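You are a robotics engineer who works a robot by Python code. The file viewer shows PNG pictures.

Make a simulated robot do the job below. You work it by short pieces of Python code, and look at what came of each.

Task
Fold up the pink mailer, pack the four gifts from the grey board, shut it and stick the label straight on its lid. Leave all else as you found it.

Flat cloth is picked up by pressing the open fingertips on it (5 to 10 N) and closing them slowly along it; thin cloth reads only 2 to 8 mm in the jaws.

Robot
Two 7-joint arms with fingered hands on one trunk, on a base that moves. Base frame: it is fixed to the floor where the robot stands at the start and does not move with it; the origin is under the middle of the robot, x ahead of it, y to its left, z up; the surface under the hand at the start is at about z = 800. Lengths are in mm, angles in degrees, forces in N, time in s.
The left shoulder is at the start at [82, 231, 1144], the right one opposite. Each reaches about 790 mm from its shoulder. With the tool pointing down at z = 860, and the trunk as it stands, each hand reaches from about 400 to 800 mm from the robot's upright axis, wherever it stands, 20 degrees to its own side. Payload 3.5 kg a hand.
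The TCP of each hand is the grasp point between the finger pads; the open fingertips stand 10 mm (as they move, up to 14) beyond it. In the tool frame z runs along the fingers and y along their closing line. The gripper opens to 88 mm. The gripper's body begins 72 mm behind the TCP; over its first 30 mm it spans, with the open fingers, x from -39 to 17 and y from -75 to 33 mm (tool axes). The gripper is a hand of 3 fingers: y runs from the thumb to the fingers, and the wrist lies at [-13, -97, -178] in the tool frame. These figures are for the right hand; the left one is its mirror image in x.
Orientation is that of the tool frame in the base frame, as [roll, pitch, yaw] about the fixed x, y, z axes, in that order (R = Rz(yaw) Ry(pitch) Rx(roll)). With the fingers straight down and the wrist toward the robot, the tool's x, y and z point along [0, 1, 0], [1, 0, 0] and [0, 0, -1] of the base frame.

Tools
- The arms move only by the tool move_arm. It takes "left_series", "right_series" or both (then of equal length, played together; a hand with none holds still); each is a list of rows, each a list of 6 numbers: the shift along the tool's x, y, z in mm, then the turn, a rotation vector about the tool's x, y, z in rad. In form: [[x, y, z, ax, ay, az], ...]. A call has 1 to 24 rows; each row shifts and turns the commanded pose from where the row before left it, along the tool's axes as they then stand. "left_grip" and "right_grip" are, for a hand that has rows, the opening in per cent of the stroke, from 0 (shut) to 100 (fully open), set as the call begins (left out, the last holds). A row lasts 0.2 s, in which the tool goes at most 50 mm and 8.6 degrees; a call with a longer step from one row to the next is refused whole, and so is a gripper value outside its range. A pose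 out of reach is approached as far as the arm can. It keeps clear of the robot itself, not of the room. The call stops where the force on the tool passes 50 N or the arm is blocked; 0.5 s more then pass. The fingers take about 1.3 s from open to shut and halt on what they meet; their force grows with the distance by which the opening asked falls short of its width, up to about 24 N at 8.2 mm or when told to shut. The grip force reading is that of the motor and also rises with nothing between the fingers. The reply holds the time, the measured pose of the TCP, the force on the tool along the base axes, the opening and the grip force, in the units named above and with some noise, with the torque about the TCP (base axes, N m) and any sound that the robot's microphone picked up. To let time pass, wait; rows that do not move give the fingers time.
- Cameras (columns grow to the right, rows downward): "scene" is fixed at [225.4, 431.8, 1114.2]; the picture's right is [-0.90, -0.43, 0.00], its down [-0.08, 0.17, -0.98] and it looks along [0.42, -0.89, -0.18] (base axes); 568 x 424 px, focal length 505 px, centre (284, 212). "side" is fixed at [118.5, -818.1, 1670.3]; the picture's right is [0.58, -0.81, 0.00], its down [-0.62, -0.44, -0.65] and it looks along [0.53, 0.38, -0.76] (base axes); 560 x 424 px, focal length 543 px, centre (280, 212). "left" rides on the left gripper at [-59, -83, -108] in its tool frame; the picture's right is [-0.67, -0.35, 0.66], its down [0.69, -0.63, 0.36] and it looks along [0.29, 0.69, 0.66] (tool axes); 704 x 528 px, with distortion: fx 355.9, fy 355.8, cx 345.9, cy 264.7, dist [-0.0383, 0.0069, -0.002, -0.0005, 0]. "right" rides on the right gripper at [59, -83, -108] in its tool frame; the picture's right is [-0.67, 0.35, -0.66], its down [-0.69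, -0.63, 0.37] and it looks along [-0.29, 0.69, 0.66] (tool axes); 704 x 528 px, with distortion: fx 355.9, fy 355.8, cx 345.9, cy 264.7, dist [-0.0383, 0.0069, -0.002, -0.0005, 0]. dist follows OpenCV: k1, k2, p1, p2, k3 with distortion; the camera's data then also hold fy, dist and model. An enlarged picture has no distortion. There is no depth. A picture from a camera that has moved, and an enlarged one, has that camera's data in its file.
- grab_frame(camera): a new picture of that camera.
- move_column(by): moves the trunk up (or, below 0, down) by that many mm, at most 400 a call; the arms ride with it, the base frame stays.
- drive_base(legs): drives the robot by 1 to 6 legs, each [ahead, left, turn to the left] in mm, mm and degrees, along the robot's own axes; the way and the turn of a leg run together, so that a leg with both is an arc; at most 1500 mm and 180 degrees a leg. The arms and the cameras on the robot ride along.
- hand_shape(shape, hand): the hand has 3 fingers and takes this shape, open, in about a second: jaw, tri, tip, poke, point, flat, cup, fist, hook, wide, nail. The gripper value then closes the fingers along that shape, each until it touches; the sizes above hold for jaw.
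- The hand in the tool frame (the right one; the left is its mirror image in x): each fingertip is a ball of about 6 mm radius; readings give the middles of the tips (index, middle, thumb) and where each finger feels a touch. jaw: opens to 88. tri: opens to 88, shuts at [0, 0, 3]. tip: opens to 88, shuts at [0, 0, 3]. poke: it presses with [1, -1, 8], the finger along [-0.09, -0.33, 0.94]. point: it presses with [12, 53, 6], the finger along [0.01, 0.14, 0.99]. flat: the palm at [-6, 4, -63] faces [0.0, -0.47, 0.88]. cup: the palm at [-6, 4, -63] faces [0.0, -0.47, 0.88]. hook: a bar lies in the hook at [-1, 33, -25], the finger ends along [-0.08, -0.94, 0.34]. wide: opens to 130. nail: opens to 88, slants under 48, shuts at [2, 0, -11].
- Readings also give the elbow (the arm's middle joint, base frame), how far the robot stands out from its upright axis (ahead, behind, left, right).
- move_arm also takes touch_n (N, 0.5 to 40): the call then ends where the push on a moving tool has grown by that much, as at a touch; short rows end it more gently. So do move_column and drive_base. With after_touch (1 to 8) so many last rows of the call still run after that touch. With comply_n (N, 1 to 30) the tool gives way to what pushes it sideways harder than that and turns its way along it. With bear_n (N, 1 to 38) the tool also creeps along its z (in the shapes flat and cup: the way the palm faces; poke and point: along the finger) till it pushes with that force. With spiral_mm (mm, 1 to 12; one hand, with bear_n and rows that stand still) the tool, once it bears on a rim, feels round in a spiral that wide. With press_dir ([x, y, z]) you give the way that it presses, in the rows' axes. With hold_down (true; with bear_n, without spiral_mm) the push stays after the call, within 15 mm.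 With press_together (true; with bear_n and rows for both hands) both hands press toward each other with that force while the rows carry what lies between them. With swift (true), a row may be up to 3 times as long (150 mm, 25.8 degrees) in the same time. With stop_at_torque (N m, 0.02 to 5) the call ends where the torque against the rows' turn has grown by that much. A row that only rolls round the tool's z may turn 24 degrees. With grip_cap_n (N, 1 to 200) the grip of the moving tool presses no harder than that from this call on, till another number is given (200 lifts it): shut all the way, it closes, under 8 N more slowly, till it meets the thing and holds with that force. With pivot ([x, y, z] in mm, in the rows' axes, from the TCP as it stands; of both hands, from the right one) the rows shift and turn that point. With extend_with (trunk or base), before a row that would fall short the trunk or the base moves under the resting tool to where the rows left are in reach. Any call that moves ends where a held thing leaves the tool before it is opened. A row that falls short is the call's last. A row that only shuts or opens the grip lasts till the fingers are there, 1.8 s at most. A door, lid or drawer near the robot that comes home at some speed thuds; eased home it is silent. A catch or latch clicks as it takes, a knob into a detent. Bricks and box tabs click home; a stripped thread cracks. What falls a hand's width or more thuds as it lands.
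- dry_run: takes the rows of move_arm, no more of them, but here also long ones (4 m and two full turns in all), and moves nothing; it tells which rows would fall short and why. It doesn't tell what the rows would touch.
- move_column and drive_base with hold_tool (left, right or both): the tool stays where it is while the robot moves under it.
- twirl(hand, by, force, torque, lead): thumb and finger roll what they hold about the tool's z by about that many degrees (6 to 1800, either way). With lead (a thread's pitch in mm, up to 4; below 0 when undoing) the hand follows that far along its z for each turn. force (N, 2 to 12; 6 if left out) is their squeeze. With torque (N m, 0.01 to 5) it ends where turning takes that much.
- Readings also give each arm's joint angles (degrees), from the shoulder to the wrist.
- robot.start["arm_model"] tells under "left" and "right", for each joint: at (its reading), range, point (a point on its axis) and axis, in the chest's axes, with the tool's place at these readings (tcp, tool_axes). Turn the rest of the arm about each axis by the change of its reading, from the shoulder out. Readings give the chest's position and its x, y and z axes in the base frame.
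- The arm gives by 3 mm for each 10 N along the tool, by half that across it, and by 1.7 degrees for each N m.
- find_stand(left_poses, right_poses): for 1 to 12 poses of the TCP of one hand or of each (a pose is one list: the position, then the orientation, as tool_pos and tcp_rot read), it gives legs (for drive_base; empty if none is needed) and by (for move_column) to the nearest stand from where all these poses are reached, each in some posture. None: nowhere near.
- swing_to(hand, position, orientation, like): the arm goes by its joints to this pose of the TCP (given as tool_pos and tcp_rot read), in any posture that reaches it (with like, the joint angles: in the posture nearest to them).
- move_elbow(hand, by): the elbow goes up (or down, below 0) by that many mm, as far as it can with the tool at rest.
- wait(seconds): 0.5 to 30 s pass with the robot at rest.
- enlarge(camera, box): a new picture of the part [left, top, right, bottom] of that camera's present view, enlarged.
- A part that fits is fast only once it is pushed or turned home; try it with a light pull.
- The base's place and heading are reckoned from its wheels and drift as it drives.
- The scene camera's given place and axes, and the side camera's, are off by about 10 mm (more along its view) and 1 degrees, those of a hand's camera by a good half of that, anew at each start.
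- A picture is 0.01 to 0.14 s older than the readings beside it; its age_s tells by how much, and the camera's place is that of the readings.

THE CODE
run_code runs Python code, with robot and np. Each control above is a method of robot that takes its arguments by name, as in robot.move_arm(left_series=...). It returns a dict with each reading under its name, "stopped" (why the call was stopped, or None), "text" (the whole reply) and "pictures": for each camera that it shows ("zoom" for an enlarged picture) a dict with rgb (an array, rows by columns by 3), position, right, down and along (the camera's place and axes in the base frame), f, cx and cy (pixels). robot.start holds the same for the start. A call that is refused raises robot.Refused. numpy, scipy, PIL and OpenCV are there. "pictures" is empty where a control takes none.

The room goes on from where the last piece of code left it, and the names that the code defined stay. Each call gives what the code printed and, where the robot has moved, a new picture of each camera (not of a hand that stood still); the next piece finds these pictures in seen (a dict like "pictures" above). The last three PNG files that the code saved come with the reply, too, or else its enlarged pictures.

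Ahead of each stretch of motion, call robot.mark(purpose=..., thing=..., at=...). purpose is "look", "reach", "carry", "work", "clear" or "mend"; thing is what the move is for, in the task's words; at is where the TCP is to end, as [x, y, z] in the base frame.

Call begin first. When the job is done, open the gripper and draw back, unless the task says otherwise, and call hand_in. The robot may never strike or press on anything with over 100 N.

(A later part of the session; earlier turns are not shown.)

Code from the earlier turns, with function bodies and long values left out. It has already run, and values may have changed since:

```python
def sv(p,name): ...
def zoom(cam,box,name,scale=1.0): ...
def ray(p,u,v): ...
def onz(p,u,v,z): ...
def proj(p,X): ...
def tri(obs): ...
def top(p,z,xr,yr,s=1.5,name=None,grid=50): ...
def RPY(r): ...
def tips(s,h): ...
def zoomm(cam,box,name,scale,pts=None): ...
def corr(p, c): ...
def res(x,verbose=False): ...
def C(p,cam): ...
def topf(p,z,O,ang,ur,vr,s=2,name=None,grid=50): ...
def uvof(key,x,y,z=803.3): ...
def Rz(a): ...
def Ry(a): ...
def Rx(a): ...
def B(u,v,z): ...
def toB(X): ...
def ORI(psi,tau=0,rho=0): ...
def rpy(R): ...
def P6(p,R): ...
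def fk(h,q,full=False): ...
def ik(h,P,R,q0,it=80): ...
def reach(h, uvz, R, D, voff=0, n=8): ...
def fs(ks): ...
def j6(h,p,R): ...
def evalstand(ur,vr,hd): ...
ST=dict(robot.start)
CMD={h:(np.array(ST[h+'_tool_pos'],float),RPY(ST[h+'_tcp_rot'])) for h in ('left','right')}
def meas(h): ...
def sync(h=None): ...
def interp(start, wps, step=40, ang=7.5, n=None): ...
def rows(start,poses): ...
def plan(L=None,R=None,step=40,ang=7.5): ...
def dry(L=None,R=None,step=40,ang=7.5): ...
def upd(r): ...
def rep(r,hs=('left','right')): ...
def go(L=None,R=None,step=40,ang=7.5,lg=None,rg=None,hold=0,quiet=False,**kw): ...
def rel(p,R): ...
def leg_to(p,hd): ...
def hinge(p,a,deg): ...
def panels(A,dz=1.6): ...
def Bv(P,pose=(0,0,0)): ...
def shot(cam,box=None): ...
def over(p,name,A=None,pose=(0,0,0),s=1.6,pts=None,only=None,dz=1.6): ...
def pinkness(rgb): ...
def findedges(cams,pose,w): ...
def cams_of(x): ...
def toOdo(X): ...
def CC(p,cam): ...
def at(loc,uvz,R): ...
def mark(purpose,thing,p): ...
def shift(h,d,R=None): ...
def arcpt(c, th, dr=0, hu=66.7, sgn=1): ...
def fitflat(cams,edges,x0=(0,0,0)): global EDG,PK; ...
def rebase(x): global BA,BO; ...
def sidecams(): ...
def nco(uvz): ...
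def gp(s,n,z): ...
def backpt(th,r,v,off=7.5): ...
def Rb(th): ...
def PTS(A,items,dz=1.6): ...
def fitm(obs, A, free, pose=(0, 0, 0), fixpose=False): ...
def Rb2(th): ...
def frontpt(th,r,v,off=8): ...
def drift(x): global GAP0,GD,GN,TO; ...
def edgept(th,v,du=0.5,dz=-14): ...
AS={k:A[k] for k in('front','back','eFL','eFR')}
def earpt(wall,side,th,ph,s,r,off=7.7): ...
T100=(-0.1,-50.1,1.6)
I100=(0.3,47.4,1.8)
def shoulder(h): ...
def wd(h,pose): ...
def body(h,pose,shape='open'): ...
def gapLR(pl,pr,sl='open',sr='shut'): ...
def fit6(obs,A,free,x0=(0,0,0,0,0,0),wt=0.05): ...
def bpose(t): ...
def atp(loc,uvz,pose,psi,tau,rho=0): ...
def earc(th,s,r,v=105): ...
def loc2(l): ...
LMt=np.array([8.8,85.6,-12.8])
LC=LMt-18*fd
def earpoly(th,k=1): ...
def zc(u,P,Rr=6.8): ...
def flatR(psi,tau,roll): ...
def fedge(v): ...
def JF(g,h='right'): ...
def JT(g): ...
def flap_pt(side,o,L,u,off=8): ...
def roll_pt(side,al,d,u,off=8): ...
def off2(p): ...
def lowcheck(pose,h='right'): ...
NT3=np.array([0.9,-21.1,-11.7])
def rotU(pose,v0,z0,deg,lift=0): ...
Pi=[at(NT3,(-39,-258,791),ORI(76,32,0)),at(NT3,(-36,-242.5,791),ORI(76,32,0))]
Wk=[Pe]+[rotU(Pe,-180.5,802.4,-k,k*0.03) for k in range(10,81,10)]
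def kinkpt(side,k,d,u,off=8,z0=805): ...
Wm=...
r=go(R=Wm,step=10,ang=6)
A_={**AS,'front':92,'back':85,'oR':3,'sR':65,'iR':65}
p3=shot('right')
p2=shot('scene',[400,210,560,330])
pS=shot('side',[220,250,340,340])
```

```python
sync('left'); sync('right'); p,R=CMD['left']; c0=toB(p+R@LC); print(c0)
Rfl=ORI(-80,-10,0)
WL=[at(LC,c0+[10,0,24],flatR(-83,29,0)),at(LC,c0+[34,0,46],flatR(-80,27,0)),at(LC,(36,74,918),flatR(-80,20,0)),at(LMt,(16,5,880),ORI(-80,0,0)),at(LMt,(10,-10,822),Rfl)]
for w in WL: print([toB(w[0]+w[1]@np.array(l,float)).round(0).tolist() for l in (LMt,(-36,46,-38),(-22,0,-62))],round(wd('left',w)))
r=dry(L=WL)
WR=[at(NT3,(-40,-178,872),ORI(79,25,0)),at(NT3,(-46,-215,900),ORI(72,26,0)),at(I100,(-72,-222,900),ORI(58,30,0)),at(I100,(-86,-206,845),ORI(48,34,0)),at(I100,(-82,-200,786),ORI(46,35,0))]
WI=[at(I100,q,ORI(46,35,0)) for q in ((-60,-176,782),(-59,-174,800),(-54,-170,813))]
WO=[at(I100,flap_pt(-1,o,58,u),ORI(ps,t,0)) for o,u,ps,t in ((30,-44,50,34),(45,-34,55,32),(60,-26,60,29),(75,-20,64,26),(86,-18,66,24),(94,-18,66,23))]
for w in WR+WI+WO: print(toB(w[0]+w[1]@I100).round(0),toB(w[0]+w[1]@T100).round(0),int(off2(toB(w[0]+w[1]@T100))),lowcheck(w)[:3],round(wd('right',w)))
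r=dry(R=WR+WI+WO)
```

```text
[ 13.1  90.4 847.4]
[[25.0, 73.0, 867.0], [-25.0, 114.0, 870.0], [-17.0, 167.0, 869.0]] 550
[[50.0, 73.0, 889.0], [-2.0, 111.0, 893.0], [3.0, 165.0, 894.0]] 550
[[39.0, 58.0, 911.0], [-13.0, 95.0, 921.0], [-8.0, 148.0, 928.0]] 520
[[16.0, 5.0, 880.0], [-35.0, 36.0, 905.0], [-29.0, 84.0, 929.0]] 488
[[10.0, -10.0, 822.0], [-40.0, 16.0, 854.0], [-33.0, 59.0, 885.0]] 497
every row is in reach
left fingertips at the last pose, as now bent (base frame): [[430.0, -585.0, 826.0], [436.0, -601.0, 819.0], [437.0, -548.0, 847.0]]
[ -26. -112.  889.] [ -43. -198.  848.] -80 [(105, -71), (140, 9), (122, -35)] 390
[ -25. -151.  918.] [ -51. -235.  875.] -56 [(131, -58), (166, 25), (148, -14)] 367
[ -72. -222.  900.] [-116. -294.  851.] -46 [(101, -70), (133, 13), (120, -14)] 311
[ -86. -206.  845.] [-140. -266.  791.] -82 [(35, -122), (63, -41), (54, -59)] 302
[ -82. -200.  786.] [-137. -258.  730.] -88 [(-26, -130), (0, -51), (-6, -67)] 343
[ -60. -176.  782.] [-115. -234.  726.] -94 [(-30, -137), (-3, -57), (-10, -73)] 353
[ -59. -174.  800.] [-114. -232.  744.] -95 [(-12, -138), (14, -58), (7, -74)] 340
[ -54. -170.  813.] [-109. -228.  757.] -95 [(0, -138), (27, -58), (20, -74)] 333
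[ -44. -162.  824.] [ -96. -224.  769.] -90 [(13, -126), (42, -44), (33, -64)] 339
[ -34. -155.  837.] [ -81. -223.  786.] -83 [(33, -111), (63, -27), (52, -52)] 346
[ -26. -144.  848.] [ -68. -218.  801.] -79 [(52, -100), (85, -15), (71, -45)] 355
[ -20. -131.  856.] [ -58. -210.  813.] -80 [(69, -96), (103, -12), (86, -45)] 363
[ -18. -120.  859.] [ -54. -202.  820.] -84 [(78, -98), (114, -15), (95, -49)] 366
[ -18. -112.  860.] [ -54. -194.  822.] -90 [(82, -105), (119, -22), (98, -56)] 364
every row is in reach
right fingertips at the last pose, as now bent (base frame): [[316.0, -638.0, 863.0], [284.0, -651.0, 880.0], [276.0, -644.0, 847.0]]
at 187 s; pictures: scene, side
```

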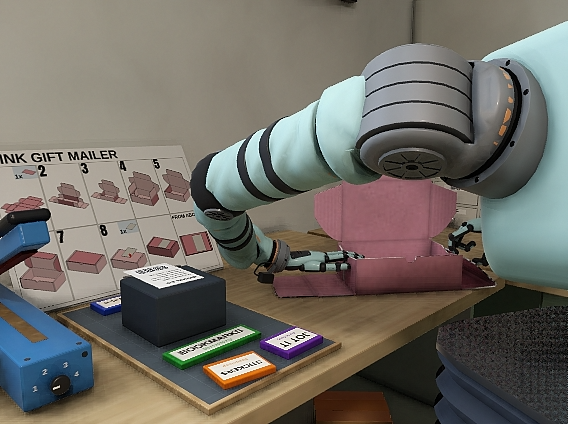

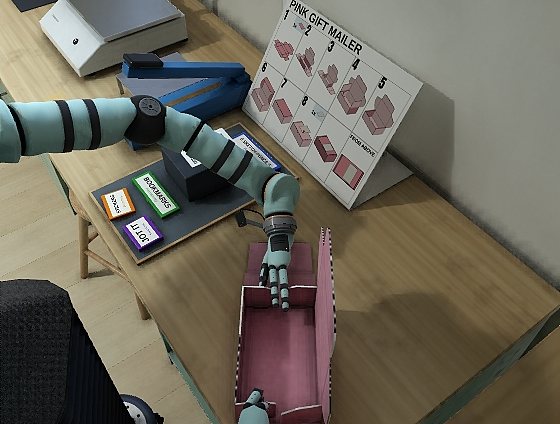

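```python
mark('clear','left ears of the mailer',WL[1][0])
r=go(L=WL[:2],step=14,ang=6,quiet=True)
mark('reach','floor of the mailer',WL[-1][0])
r=go(L=WL[2:],step=26,ang=7,hold=1)
sync('left'); zt=toB(tips(ST,'left'))[:,2].min()
P=shift('left',(0,0,809.5-zt-5)); dn=P[1].T@[0,0,-1]
mark('work','floor of the mailer',P[0])
r=go(L=[P],step=9,hold=5,bear_n=15,press_dir=[float(a) for a in dn],hold_down=True); rep(r,['right'])
A_={**AS,'front':74,'back':50,'oR':3,'sR':50,'iR':83}
p1=shot('side',[180,230,436,424]); over(p1,'a.png',A_,s=1.4)
p3=shot('right'); over(p3,'c.png',A_,s=1.4)
```

```text
t 191.7 stopped: None
left B [-14.2  71.  819.3] cmdErr [-0.5 -2.7 -5. ] 0.6 F [0.5 0.5 0. ] w 0.1 ff 0.0 q [110, 32, -123, 79, -39, 36, 110]
   tips [[-9.4, -12.9, 825.0], [10.4, -15.9, 819.1], [-38.0, 11.8, 850.1]] elbow [-202.  273. 1188.]
  >> right_touch: [-, -, [0.3, -17.6, -3.9]]
  >> left joints allow a turn about the tool's z of: [60.0, -30.0]
  >> stops so far: 1, the hardest at 56 N
t 193.6 stopped: None
left B [-13.7  69.7 799.3] cmdErr [ 0.6 -1.3 -5.4] 2.3 F [-0.2  3.1 14. ] w 80.7 ff 0.1 q [106, 32, -121, 77, -39, 34, 107]
   tips [[-8.7, -14.5, 807.1], [11.8, -20.9, 807.6], [-37.6, 11.6, 832.0]] elbow [-197.  274. 1170.]
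  >> left_touch: [[-9.7, 80.7, -15.8], [8.7, 92.6, -18.4], -]
  >> right_touch: [-, -, [-1.3, -17.7, -5.3]]
  >> left joints allow a turn about the tool's z of: [50.0, -30.0]
  >> stops so far: 1, the hardest at 56 N
t 193.6 stopped: None
right B [ -33.  -125.8  846.8] cmdErr [-0.3 -0.3 -0.3] 0.2 F [ 0.  -1.4  0.4] w 31.3 ff 0.0 q [48, 73, -57, 109, -61, 29, 110]
   tips [[-32.0, -110.0, 866.0], [-29.6, -146.3, 881.3], [-37.8, -149.3, 848.2]] elbow [-226. -502. 1055.]
  >> left_touch: [[-9.7, 80.7, -15.8], [8.7, 92.6, -18.4], -]
  >> right_touch: [-, -, [-1.3, -17.7, -5.3]]
  >> left joints allow a turn about the tool's z of: [50.0, -30.0]
  >> stops so far: 1, the hardest at 56 N
at 194 s; pictures: scene, left, side, a.png, c.png
```

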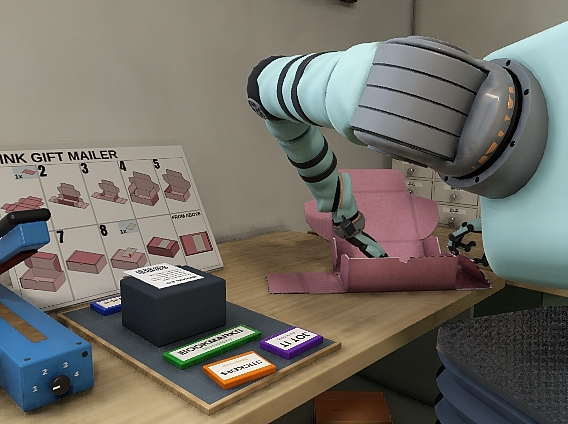

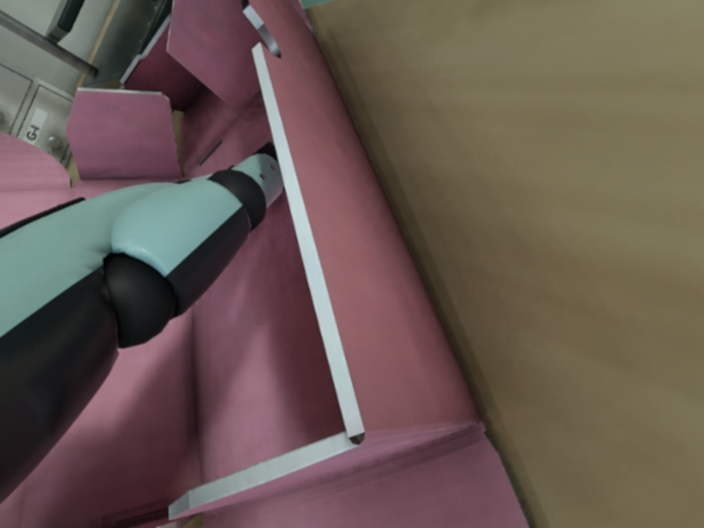

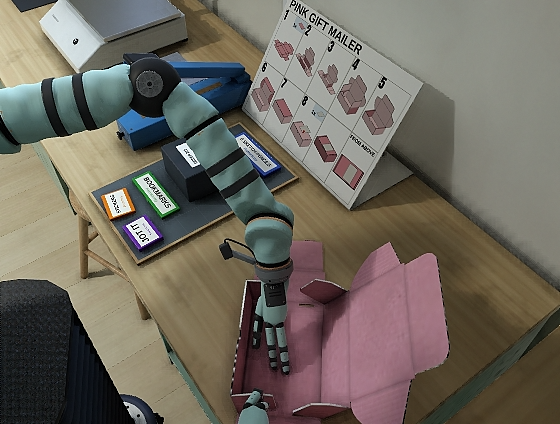

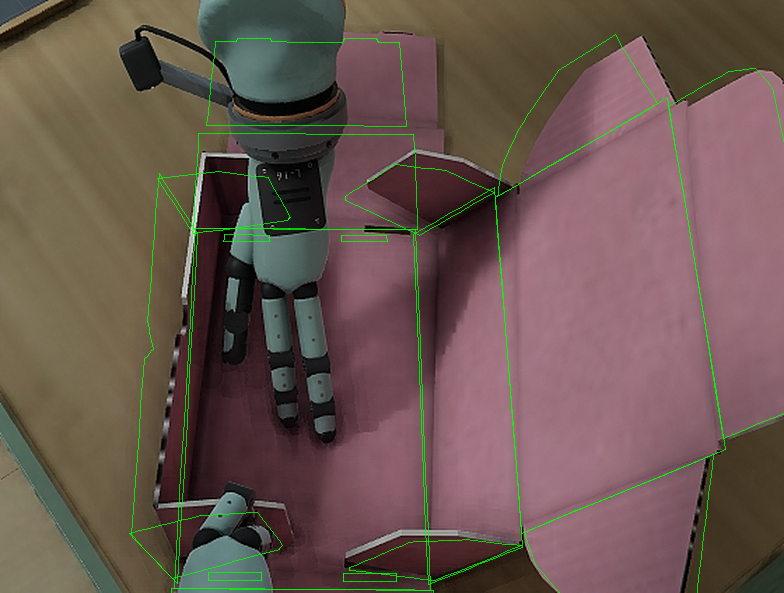

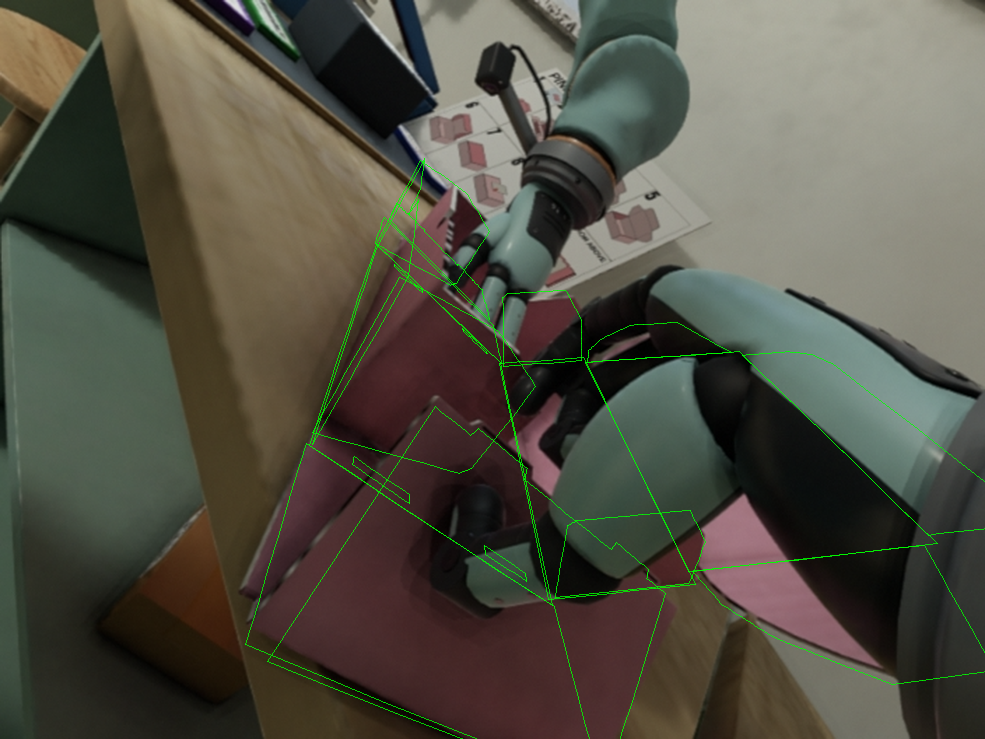

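```python
p4=shot('left')
obs=[(p1,1.4,[(('iL',60.7,250.5),(437,36)),(('oL',68,177.3),(444,129)),(('floor',35.35,101.55),(388,229)),(('front',-135.3,105,0),(203,155)),(('front',-135.3,-105,0),(157,504)),(('eBL',117.5,167,0),(415,152)),(('eBR',117.5,-167,0),(402,533)),(('wL',236.7,157),(641,37)),(('lid',265,98),(688,101)),(('lid',265,-98),(722,450)),(('back',135.5,105),(519,189))]),
(p3,1.4,[(('oR',-68,-177.3,0),(243,592)),(('iR',-60.7,-250.5,0),(434,399)),(('front',-135.3,-105,0),(446,286))]),
(p4,1,[(('front',-135.3,105,0),(356,436)),(('front',-135.3,11.2,0),(258,48)),(('floor',-66.7,108),(484,425))])]
x,A=fit6(obs,{**A_,'front':80},['front','back','eBL','eBR','oR','iR'],(8,5,-3,0,0,0),wt=3)
over(p1,'a.png',A,pose=x[:3],s=1.4)
over(p3,'c.png',A,pose=x[:3],s=1.4,pts=[B(fedge(v),v,800) for v in range(-260,0,20)])
```

```text
pose [8.57, 7.75, -3.65, 0.06, 0.0, 0.07] {'front': 84.1, 'back': 52.0, 'eBL': 86.9, 'eBR': 83.1, 'oR': 1.0, 'iR': 84.3} res [1.5, 0.9, 1.2, 1.0, 2.3, 1.9, 2.3, 0.7, 0.5, 2.3, 2.3, 1.2, 2.9, 0.8, 1.2, 2.3, 2.6]
at 194 s; pictures: a.png, c.png
```

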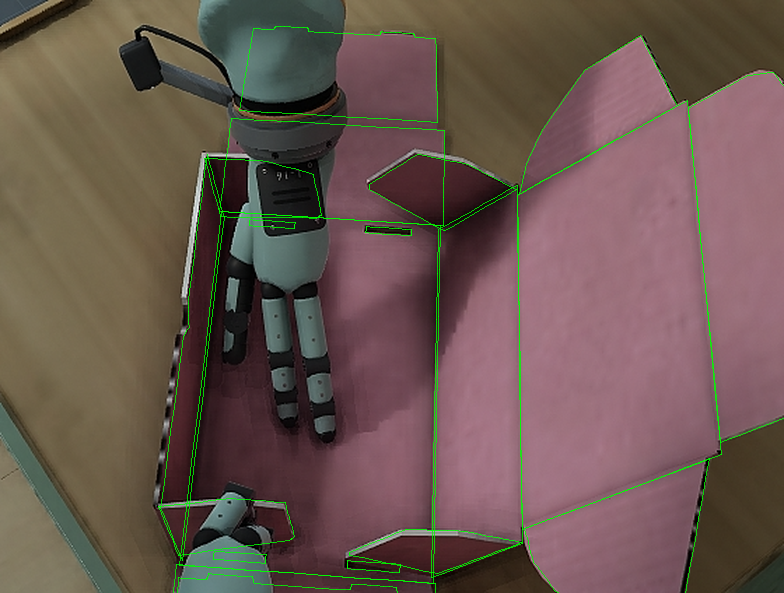

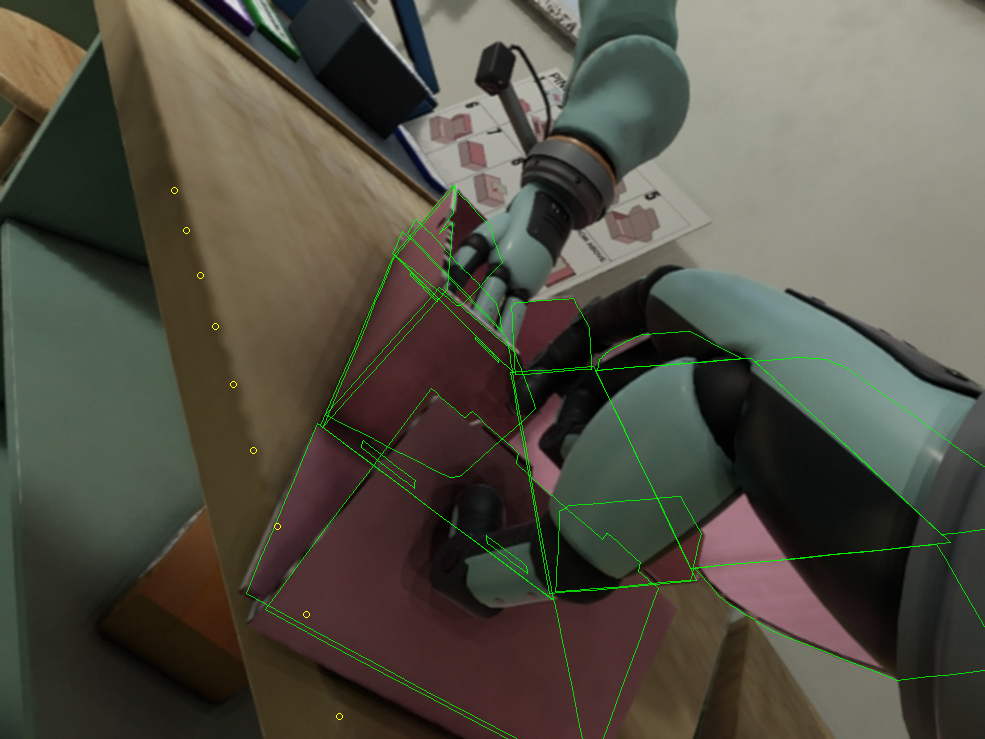

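```python
rebase(x[:3]); AS.update(front=84,back=52,eBL=87,eBR=83,oR=1,sR=28,iR=42)
E0=toB(toOdo([407.6,-290.8,800])); E1=toB(toOdo([261.8,-734.6,800]))
def off1(p):
    d=(E1-E0)[:2]; d=d/np.linalg.norm(d); n=np.array([d[1],-d[0]]); return float((np.asarray(p,float)[:2]-E0[:2])@n)
print([(q,round(off1(q),1)) for q in ((-68,-177.3),(-61.5,-174),(-62,-177),(-66.7,-108),(-120,-240))])
sync('right'); print(toB(tips(ST,'right')).round(0))
WR=[at(NT3,(-38,-184,872),ORI(82,25,0)),at(NT3,(-44,-218,900),ORI(74,26,0))]
WR2=[at(I100,(-72,-222,902),ORI(58,30,0)),at(I100,(-88,-206,845),ORI(46,34,0)),at(I100,(-84,-196,790),ORI(43,35,0))]
for w in WR2: print(toB(w[0]+w[1]@I100).round(0),toB(w[0]+w[1]@T100).round(0),int(off2(toB(w[0]+w[1]@T100))),lowcheck(w)[:3],round(wd('right',w)))
mark('clear','right inner wall of the mailer',WR[-1][0])
r=go(R=WR,step=18,ang=6,quiet=True)
mark('reach','right side wall of the mailer',WR2[-1][0])
r=go(R=WR2,rg=100,step=26,ang=7,hold=1); rep(r,['left'])
p3=shot('right'); over(p3,'c.png',AS,s=1.4,pts=[B(fedge(v),v,800) for v in range(-260,0,10)])
p2=shot('scene',[400,210,560,330]); over(p2,'b.png',AS,s=1.4,pts=[B(fedge(v),v,800) for v in range(-260,0,10)])
```

```text
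[((-68, -177.3), 18.1), ((-61.5, -174), 11.0), ((-62, -177), 13.3), ((-66.7, -108), -27.7), ((-120, -240), 98.3)]
[[ -33. -120.  866.]
 [ -28. -156.  881.]
 [ -36. -160.  848.]]
[ -72. -222.  902.] [-116. -294.  853.] -65 [(103, -95), (135, -12), (122, -36)] 289
[ -88. -206.  845.] [-144. -265.  791.] -105 [(35, -154), (63, -77), (54, -89)] 279
[ -84. -196.  790.] [-142. -251.  734.] -114 [(-22, -168), (4, -93), (-2, -102)] 319
t 197.8 stopped: None
right B [-111.6 -224.   764.5] cmdErr [ 1.3 -0.6  0.2] 0.4 F [-0.5 -0.2  0.5] w 88.1 ff 0.0 q [-10, 61, -28, 126, -43, -15, 93]
   tips [[-81.4, -195.3, 792.3], [-125.4, -246.8, 794.7], [-141.3, -251.1, 735.9]] elbow [-390. -569.  964.]
  >> left_touch: [-, [9.9, 89.5, -13.0], -]
  >> right joints allow a turn about the tool's z of: [110.0, -230.0]
  >> stops so far: 1, the hardest at 56 N
t 197.8 stopped: None
left B [-24.2  57.4 802.4] cmdErr [ 2.  -3.   3.1] 0.4 F [ 1.3 -2.6 16.7] w 80.7 ff 0.0 q [107, 32, -121, 77, -39, 34, 107]
   tips [[-14.0, -24.5, 812.9], [6.1, -27.8, 806.0], [-44.5, -1.8, 835.4]] elbow [-221.  255. 1171.]
  >> left_touch: [-, [9.9, 89.5, -13.0], -]
  >> right joints allow a turn about the tool's z of: [110.0, -230.0]
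  >> stops so far: 1, the hardest at 56 N
at 198 s; pictures: scene, right, left, side, c.png, b.png
```

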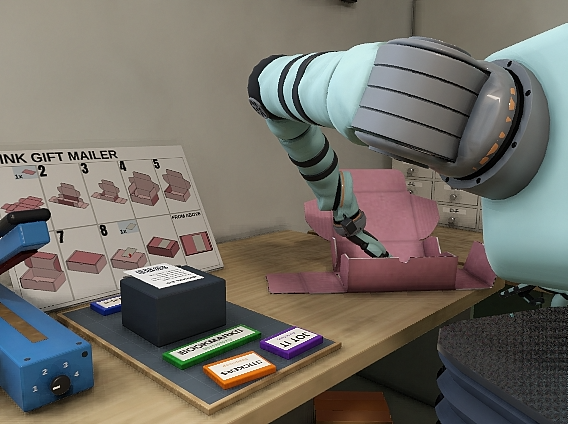

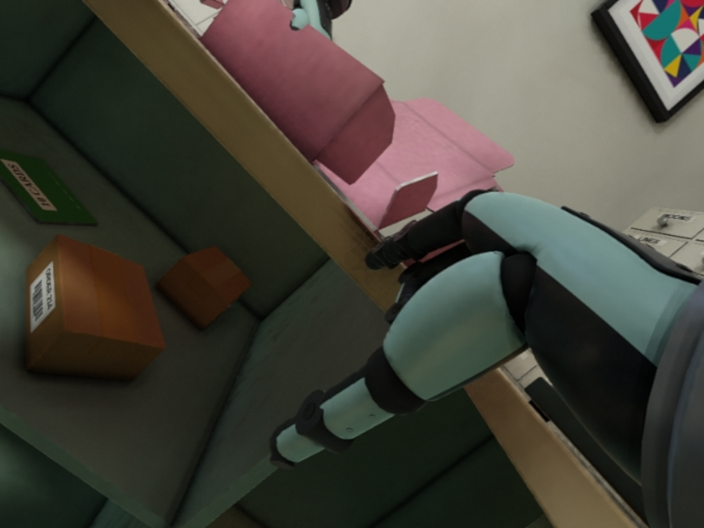

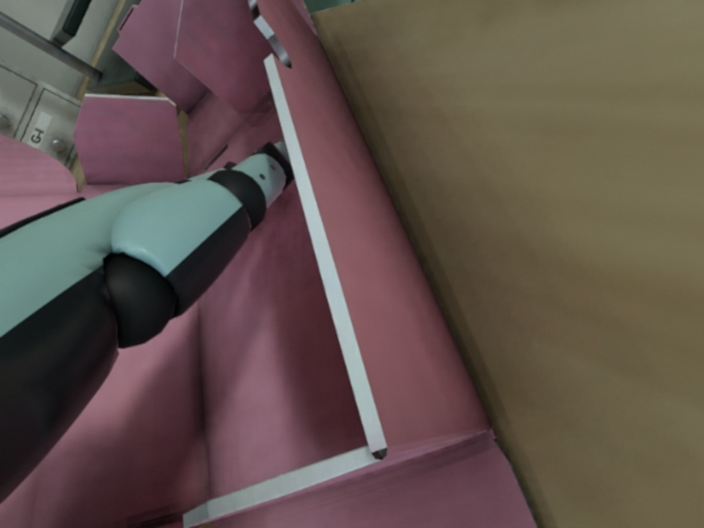

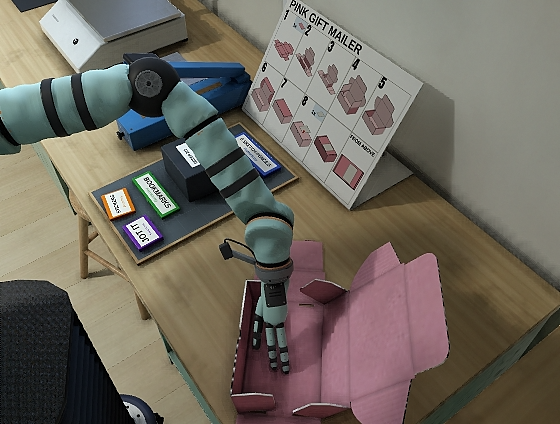

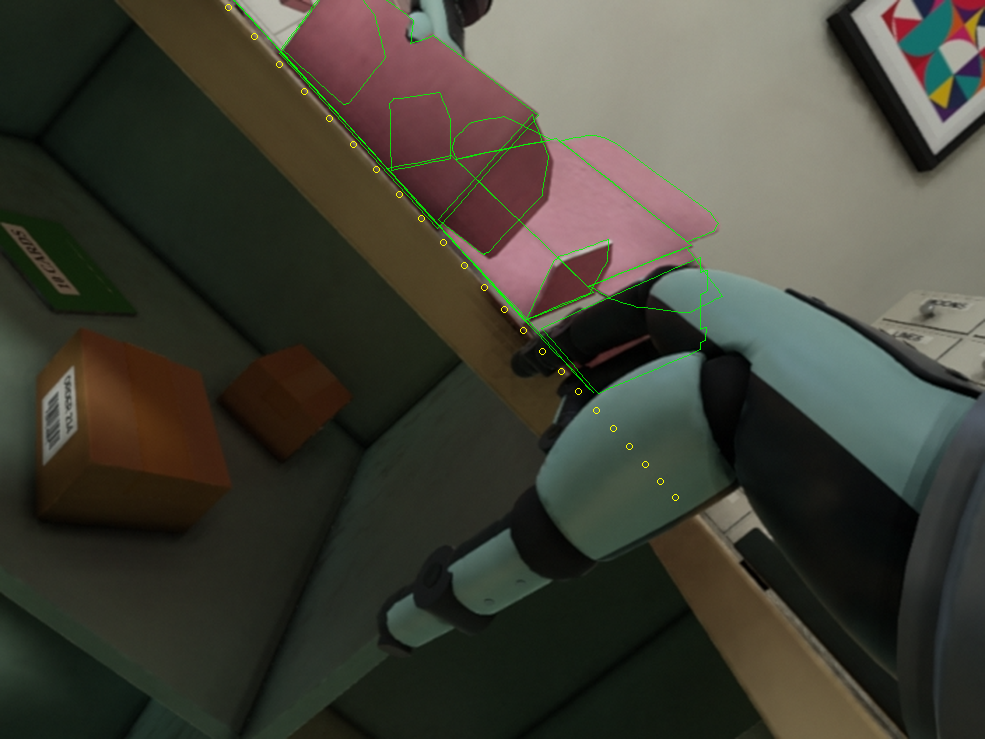

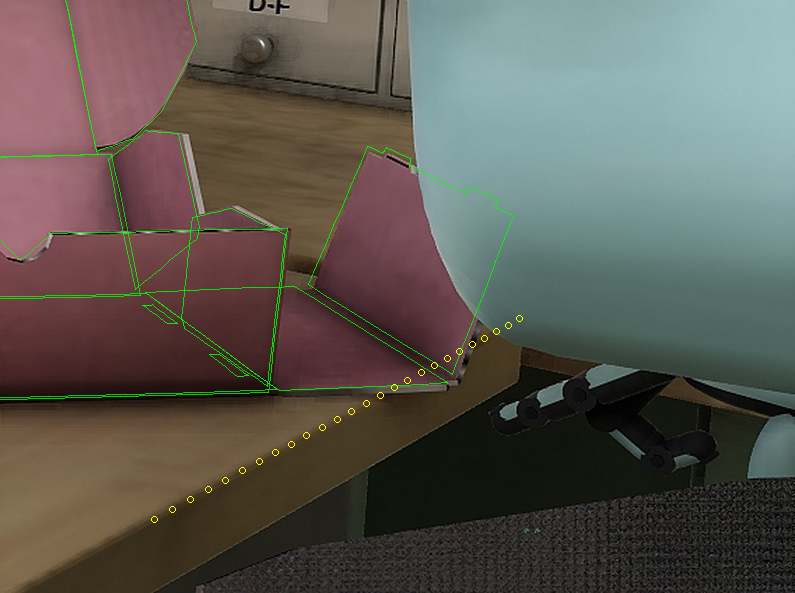

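```python
WI=[at(I100,q,ORI(43,35,0)) for q in ((-74,-188,784),(-63,-176.5,784))]
WO=[at(I100,q,ORI(43,35,0)) for q in ((-62.5,-175,800),(-58,-171,813))]
WO+=[at(I100,flap_pt(-1,o,58,u),ORI(ps,t,0)) for o,u,ps,t in ((30,-48,48,34),(45,-36,54,32),(60,-27,60,29),(75,-21,64,26),(86,-18,66,24))]
r=go(R=WI,step=10,quiet=True)
mark('work','right side wall of the mailer',WO[-1][0])
r=go(R=WO,step=10,ang=5); rep(r,['left'])
A_={**AS,'oR':86}
p3=shot('right'); over(p3,'c.png',A_,s=1.4)
p2=shot('scene',[380,200,540,320]); over(p2,'b.png',A_,s=1.4)
p1=shot('side',[200,320,380,424]); over(p1,'a.png',A_,s=1.4)
```

```text
t 202.5 stopped: None
right B [ -35.5 -159.6  841.5] cmdErr [0.2 0.7 0.1] 0.6 F [-1.  -1.3 -1. ] w 76.6 ff 0.2 q [60, 83, -79, 120, -8, -4, 84]
   tips [[-22.0, -126.0, 853.1], [-36.9, -180.5, 875.9], [-53.9, -200.4, 820.8]] elbow [-204. -532. 1107.]
  >> left_touch: [-, [8.9, 89.3, -13.1], -]
  >> right_touch: [[4.0, 43.4, 2.9], -, -]
  >> right joints allow a turn about the tool's z of: [100.0, -260.0]
  >> stops so far: 1, the hardest at 56 N
t 202.5 stopped: None
left B [-23.5  58.4 801.8] cmdErr [ 2.7 -2.   2.5] 0.5 F [ 1.4 -3.  14.8] w 80.7 ff 0.1 q [107, 32, -121, 77, -39, 34, 107]
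   tips [[-13.2, -23.5, 812.3], [7.0, -26.7, 805.4], [-43.8, -0.9, 834.8]] elbow [-225.  256. 1169.]
  >> left_touch: [-, [8.9, 89.3, -13.1], -]
  >> right_touch: [[4.0, 43.4, 2.9], -, -]
  >> right joints allow a turn about the tool's z of: [100.0, -260.0]
  >> stops so far: 1, the hardest at 56 N
at 205 s; pictures: scene, right, side, c.png, b.png, a.png
```

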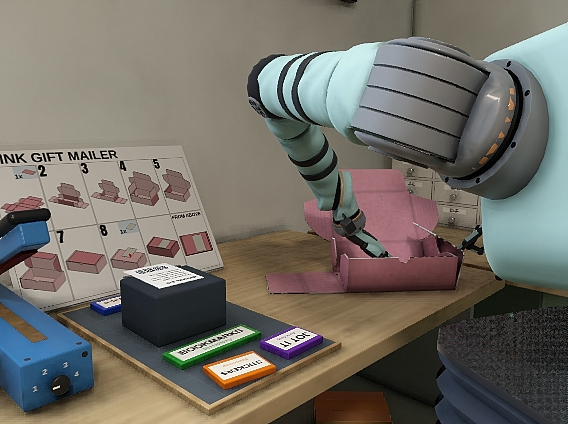

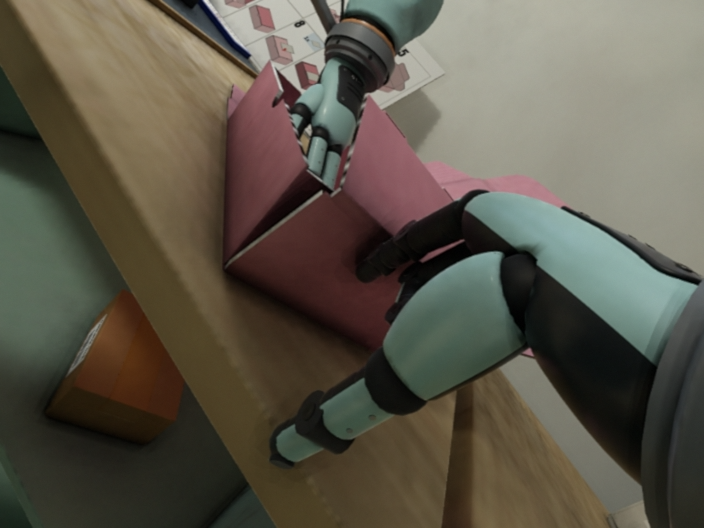

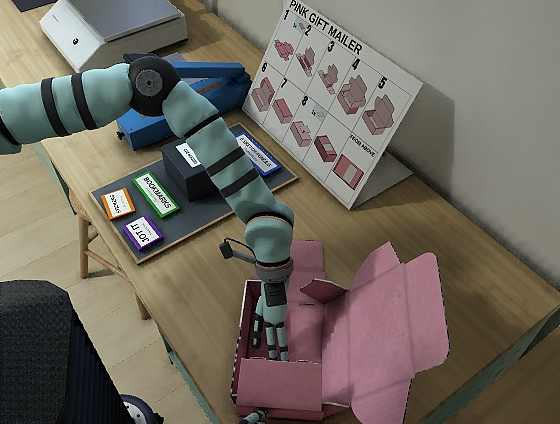

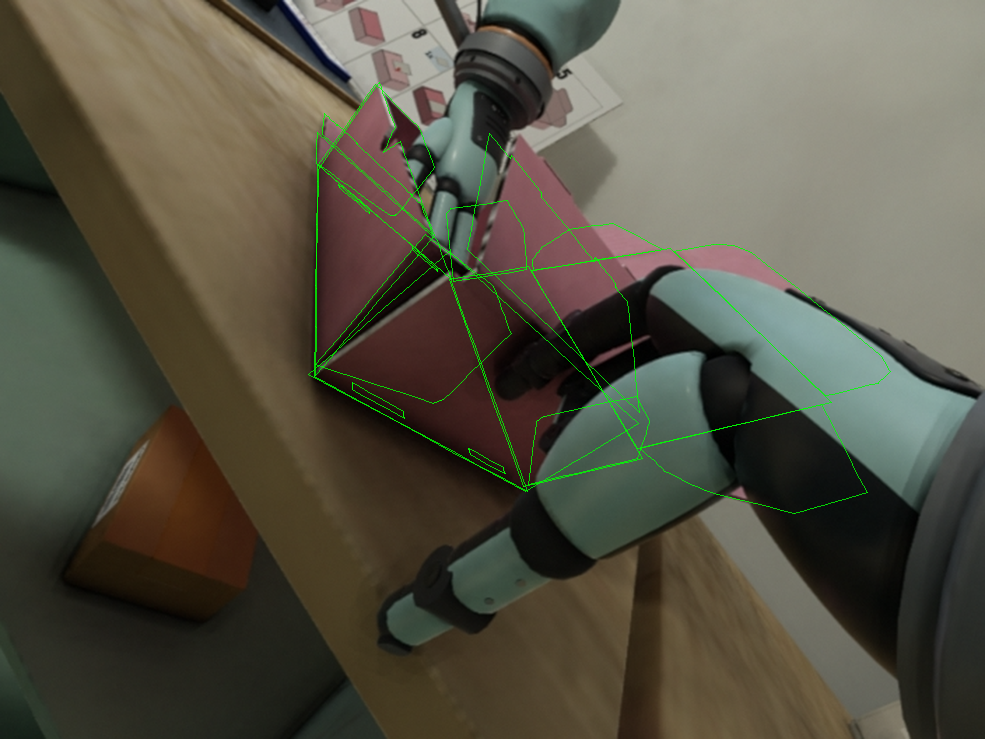

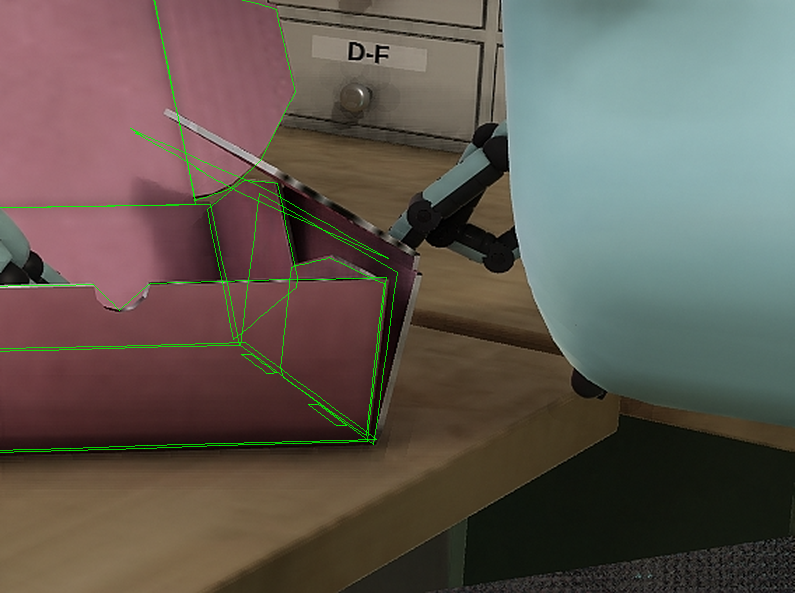

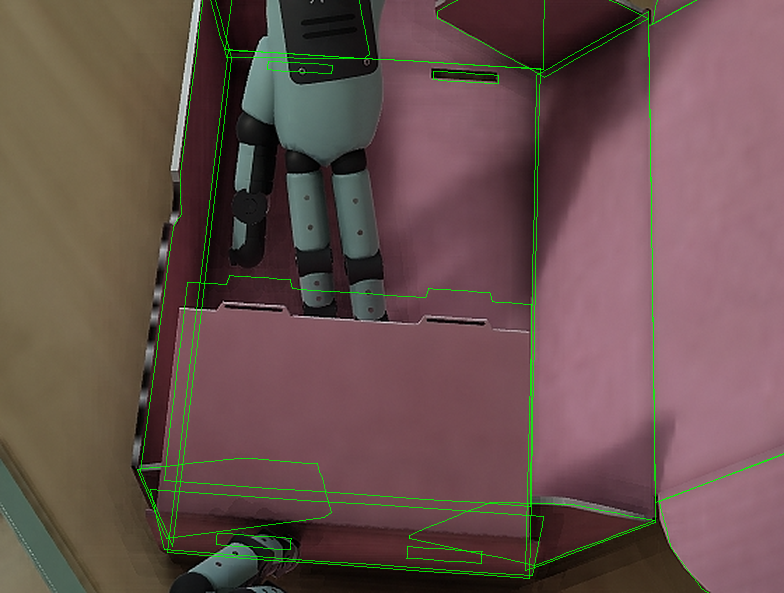

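```python
sync('left'); sync('right')
WR=[at(I100,(-18,-160,850),ORI(68,24,0)),at(I100,(-12,-186,868),ORI(74,30,0)),at(I100,(-4,-180,925),ORI(84,46,0))]
for w in WR: print(toB(w[0]+w[1]@I100).round(0),toB(w[0]+w[1]@T100).round(0),int(off2(toB(w[0]+w[1]@T100))),lowcheck(w)[:3],round(wd('right',w)))
JP=np.array([0,-1.5,2.5])
def epin(th,ph,psi,rho,dz=0,s=48,r=38): return at(JP,earpt('B',1,th,ph,s,r,0)+[0,0,dz],ORI(psi,4,rho))
WL=[shift('left',(0,0,26)),at(LMt,(15,15,890),ORI(-84,-2,4)),epin(52,87,-90,10,46)]
WL2=[epin(52,87,-90,10)]+[epin(th,ph,-90+(ph-87),rho) for th,ph,rho in ((60,90,14),(68,94,18),(76,100,21),(83,107,23),(90,114,25))]
for w in WL+WL2: print(toB(w[0]).round(0),round(wd('left',w)))
r=dry(L=WL+WL2); r=dry(R=WR)
```

```text
[ -18. -160.  850.] [ -51. -243.  811.] -62 [(69, -79), (105, 3), (86, -29)] 367
[ -12. -186.  868.] [ -35. -267.  819.] -33 [(69, -35), (101, 50), (88, 11)] 397
[  -4. -180.  925.] [ -11. -248.  855.] -33 [(79, -4), (96, 88), (101, 38)] 441
[-23.  58. 828.] 495
[ -2. 100. 880.] 506
[ 52. 106. 910.] 550
[ 52. 106. 864.] 557
[ 44. 104. 861.] 532
[ 36. 100. 857.] 506
[ 29.  95. 852.] 482
[ 25.  89. 847.] 463
[ 23.  84. 842.] 449
every row is in reach
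left fingertips at the last pose, as now bent (base frame): [[483.0, -621.0, 852.0], [494.0, -639.0, 856.0], [477.0, -577.0, 858.0]]
every row is in reach
right fingertips at the last pose, as now bent (base frame): [[298.0, -676.0, 918.0], [244.0, -707.0, 918.0], [238.0, -702.0, 856.0]]
at 207 s; pictures: scene, side
```

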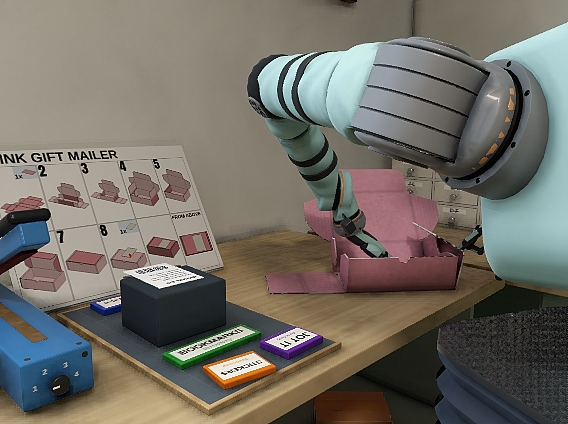

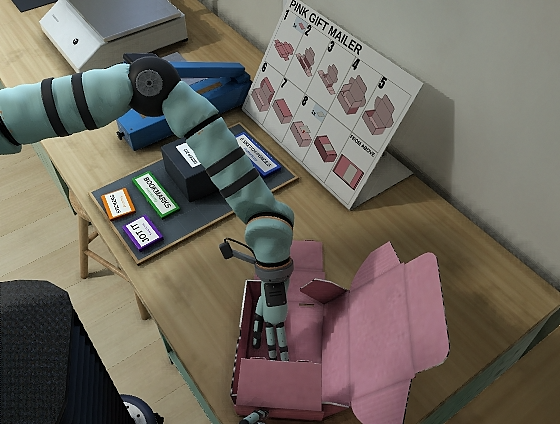

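```python
mark('clear','right side wall of the mailer',WR[-1][0])
r=go(R=WR,step=20,ang=6)
r=robot.hand_shape(shape='jaw',hand='right'); upd(r)
mark('reach','back left ear of the mailer',WL2[0][0])
r=go(L=WL[:1],step=13,quiet=True)
r=go(L=WL[1:],step=28,ang=7)
r=robot.hand_shape(shape='jaw',hand='left'); upd(r); rep(r)
A_={**AS,'oR':40}
p4=shot('left'); over(p4,'d.png',A_,s=1.4)
p3=shot('right'); over(p3,'c.png',A_,s=1.4)
p2=shot('scene',[300,190,540,340]); over(p2,'b.png',A_,s=1.4)
```

```text
t 210.0 stopped: None
right B [  -7.6 -214.8  894.1] cmdErr [-0.3 -0.7  1.9] 0.4 F [-0.3  0.4 -0.7] w 83.3 ff 0.1 q [36, 79, -48, 97, -13, 52, 52]
   tips [[-3.2, -178.6, 928.0], [-4.0, -246.2, 919.1], [-11.8, -248.7, 858.5]] elbow [-237. -556. 1063.]
  >> left_touch: [-, [8.7, 89.0, -12.8], -]
  >> right joints allow a turn about the tool's z of: [150.0, -360.0]
  >> stops so far: 1, the hardest at 56 N
t 213.7 stopped: None
left B [ 51.1 101.6 901.1] cmdErr [-0.8 -4.6 -8.6] 2.7 F [-0.4  0.5  0. ] w 0.0 ff 0.1 q [104, 36, -107, 56, -39, 64, 69]
   tips [[37.8, 21.0, 922.3], [57.2, 13.1, 920.9], [11.0, 54.1, 937.5]] elbow [-231.  274. 1165.]
  >> left joints allow a turn about the tool's z of: [20.0, -70.0]
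  >> stops so far: 1, the hardest at 56 N
t 214.6 stopped: None
left B [ 51.  101.6 900.9] cmdErr [-0.9 -4.6 -8.8] 2.8 F [0.7 0.4 0.6] w 81.8 ff 0.1 q [104, 36, -107, 56, -39, 64, 69]
   tips [[46.7, 49.6, 900.4], [60.5, 47.4, 900.8], [43.4, 145.0, 894.1]] elbow [-233.  273. 1165.]
right B [  -6.6 -213.   894.7] cmdErr [0.7 1.  2.5] 0.5 F [-0.2 -0.4  0.6] w 82.0 ff 0.0 q [36, 79, -48, 97, -13, 52, 52]
   tips [[-8.3, -179.3, 925.5], [7.3, -177.6, 927.3], [-10.9, -246.9, 859.1]] elbow [-240. -555. 1065.]
  >> stops so far: 1, the hardest at 56 N
at 215 s; pictures: scene, right, left, side, d.png, c.png, b.png
```

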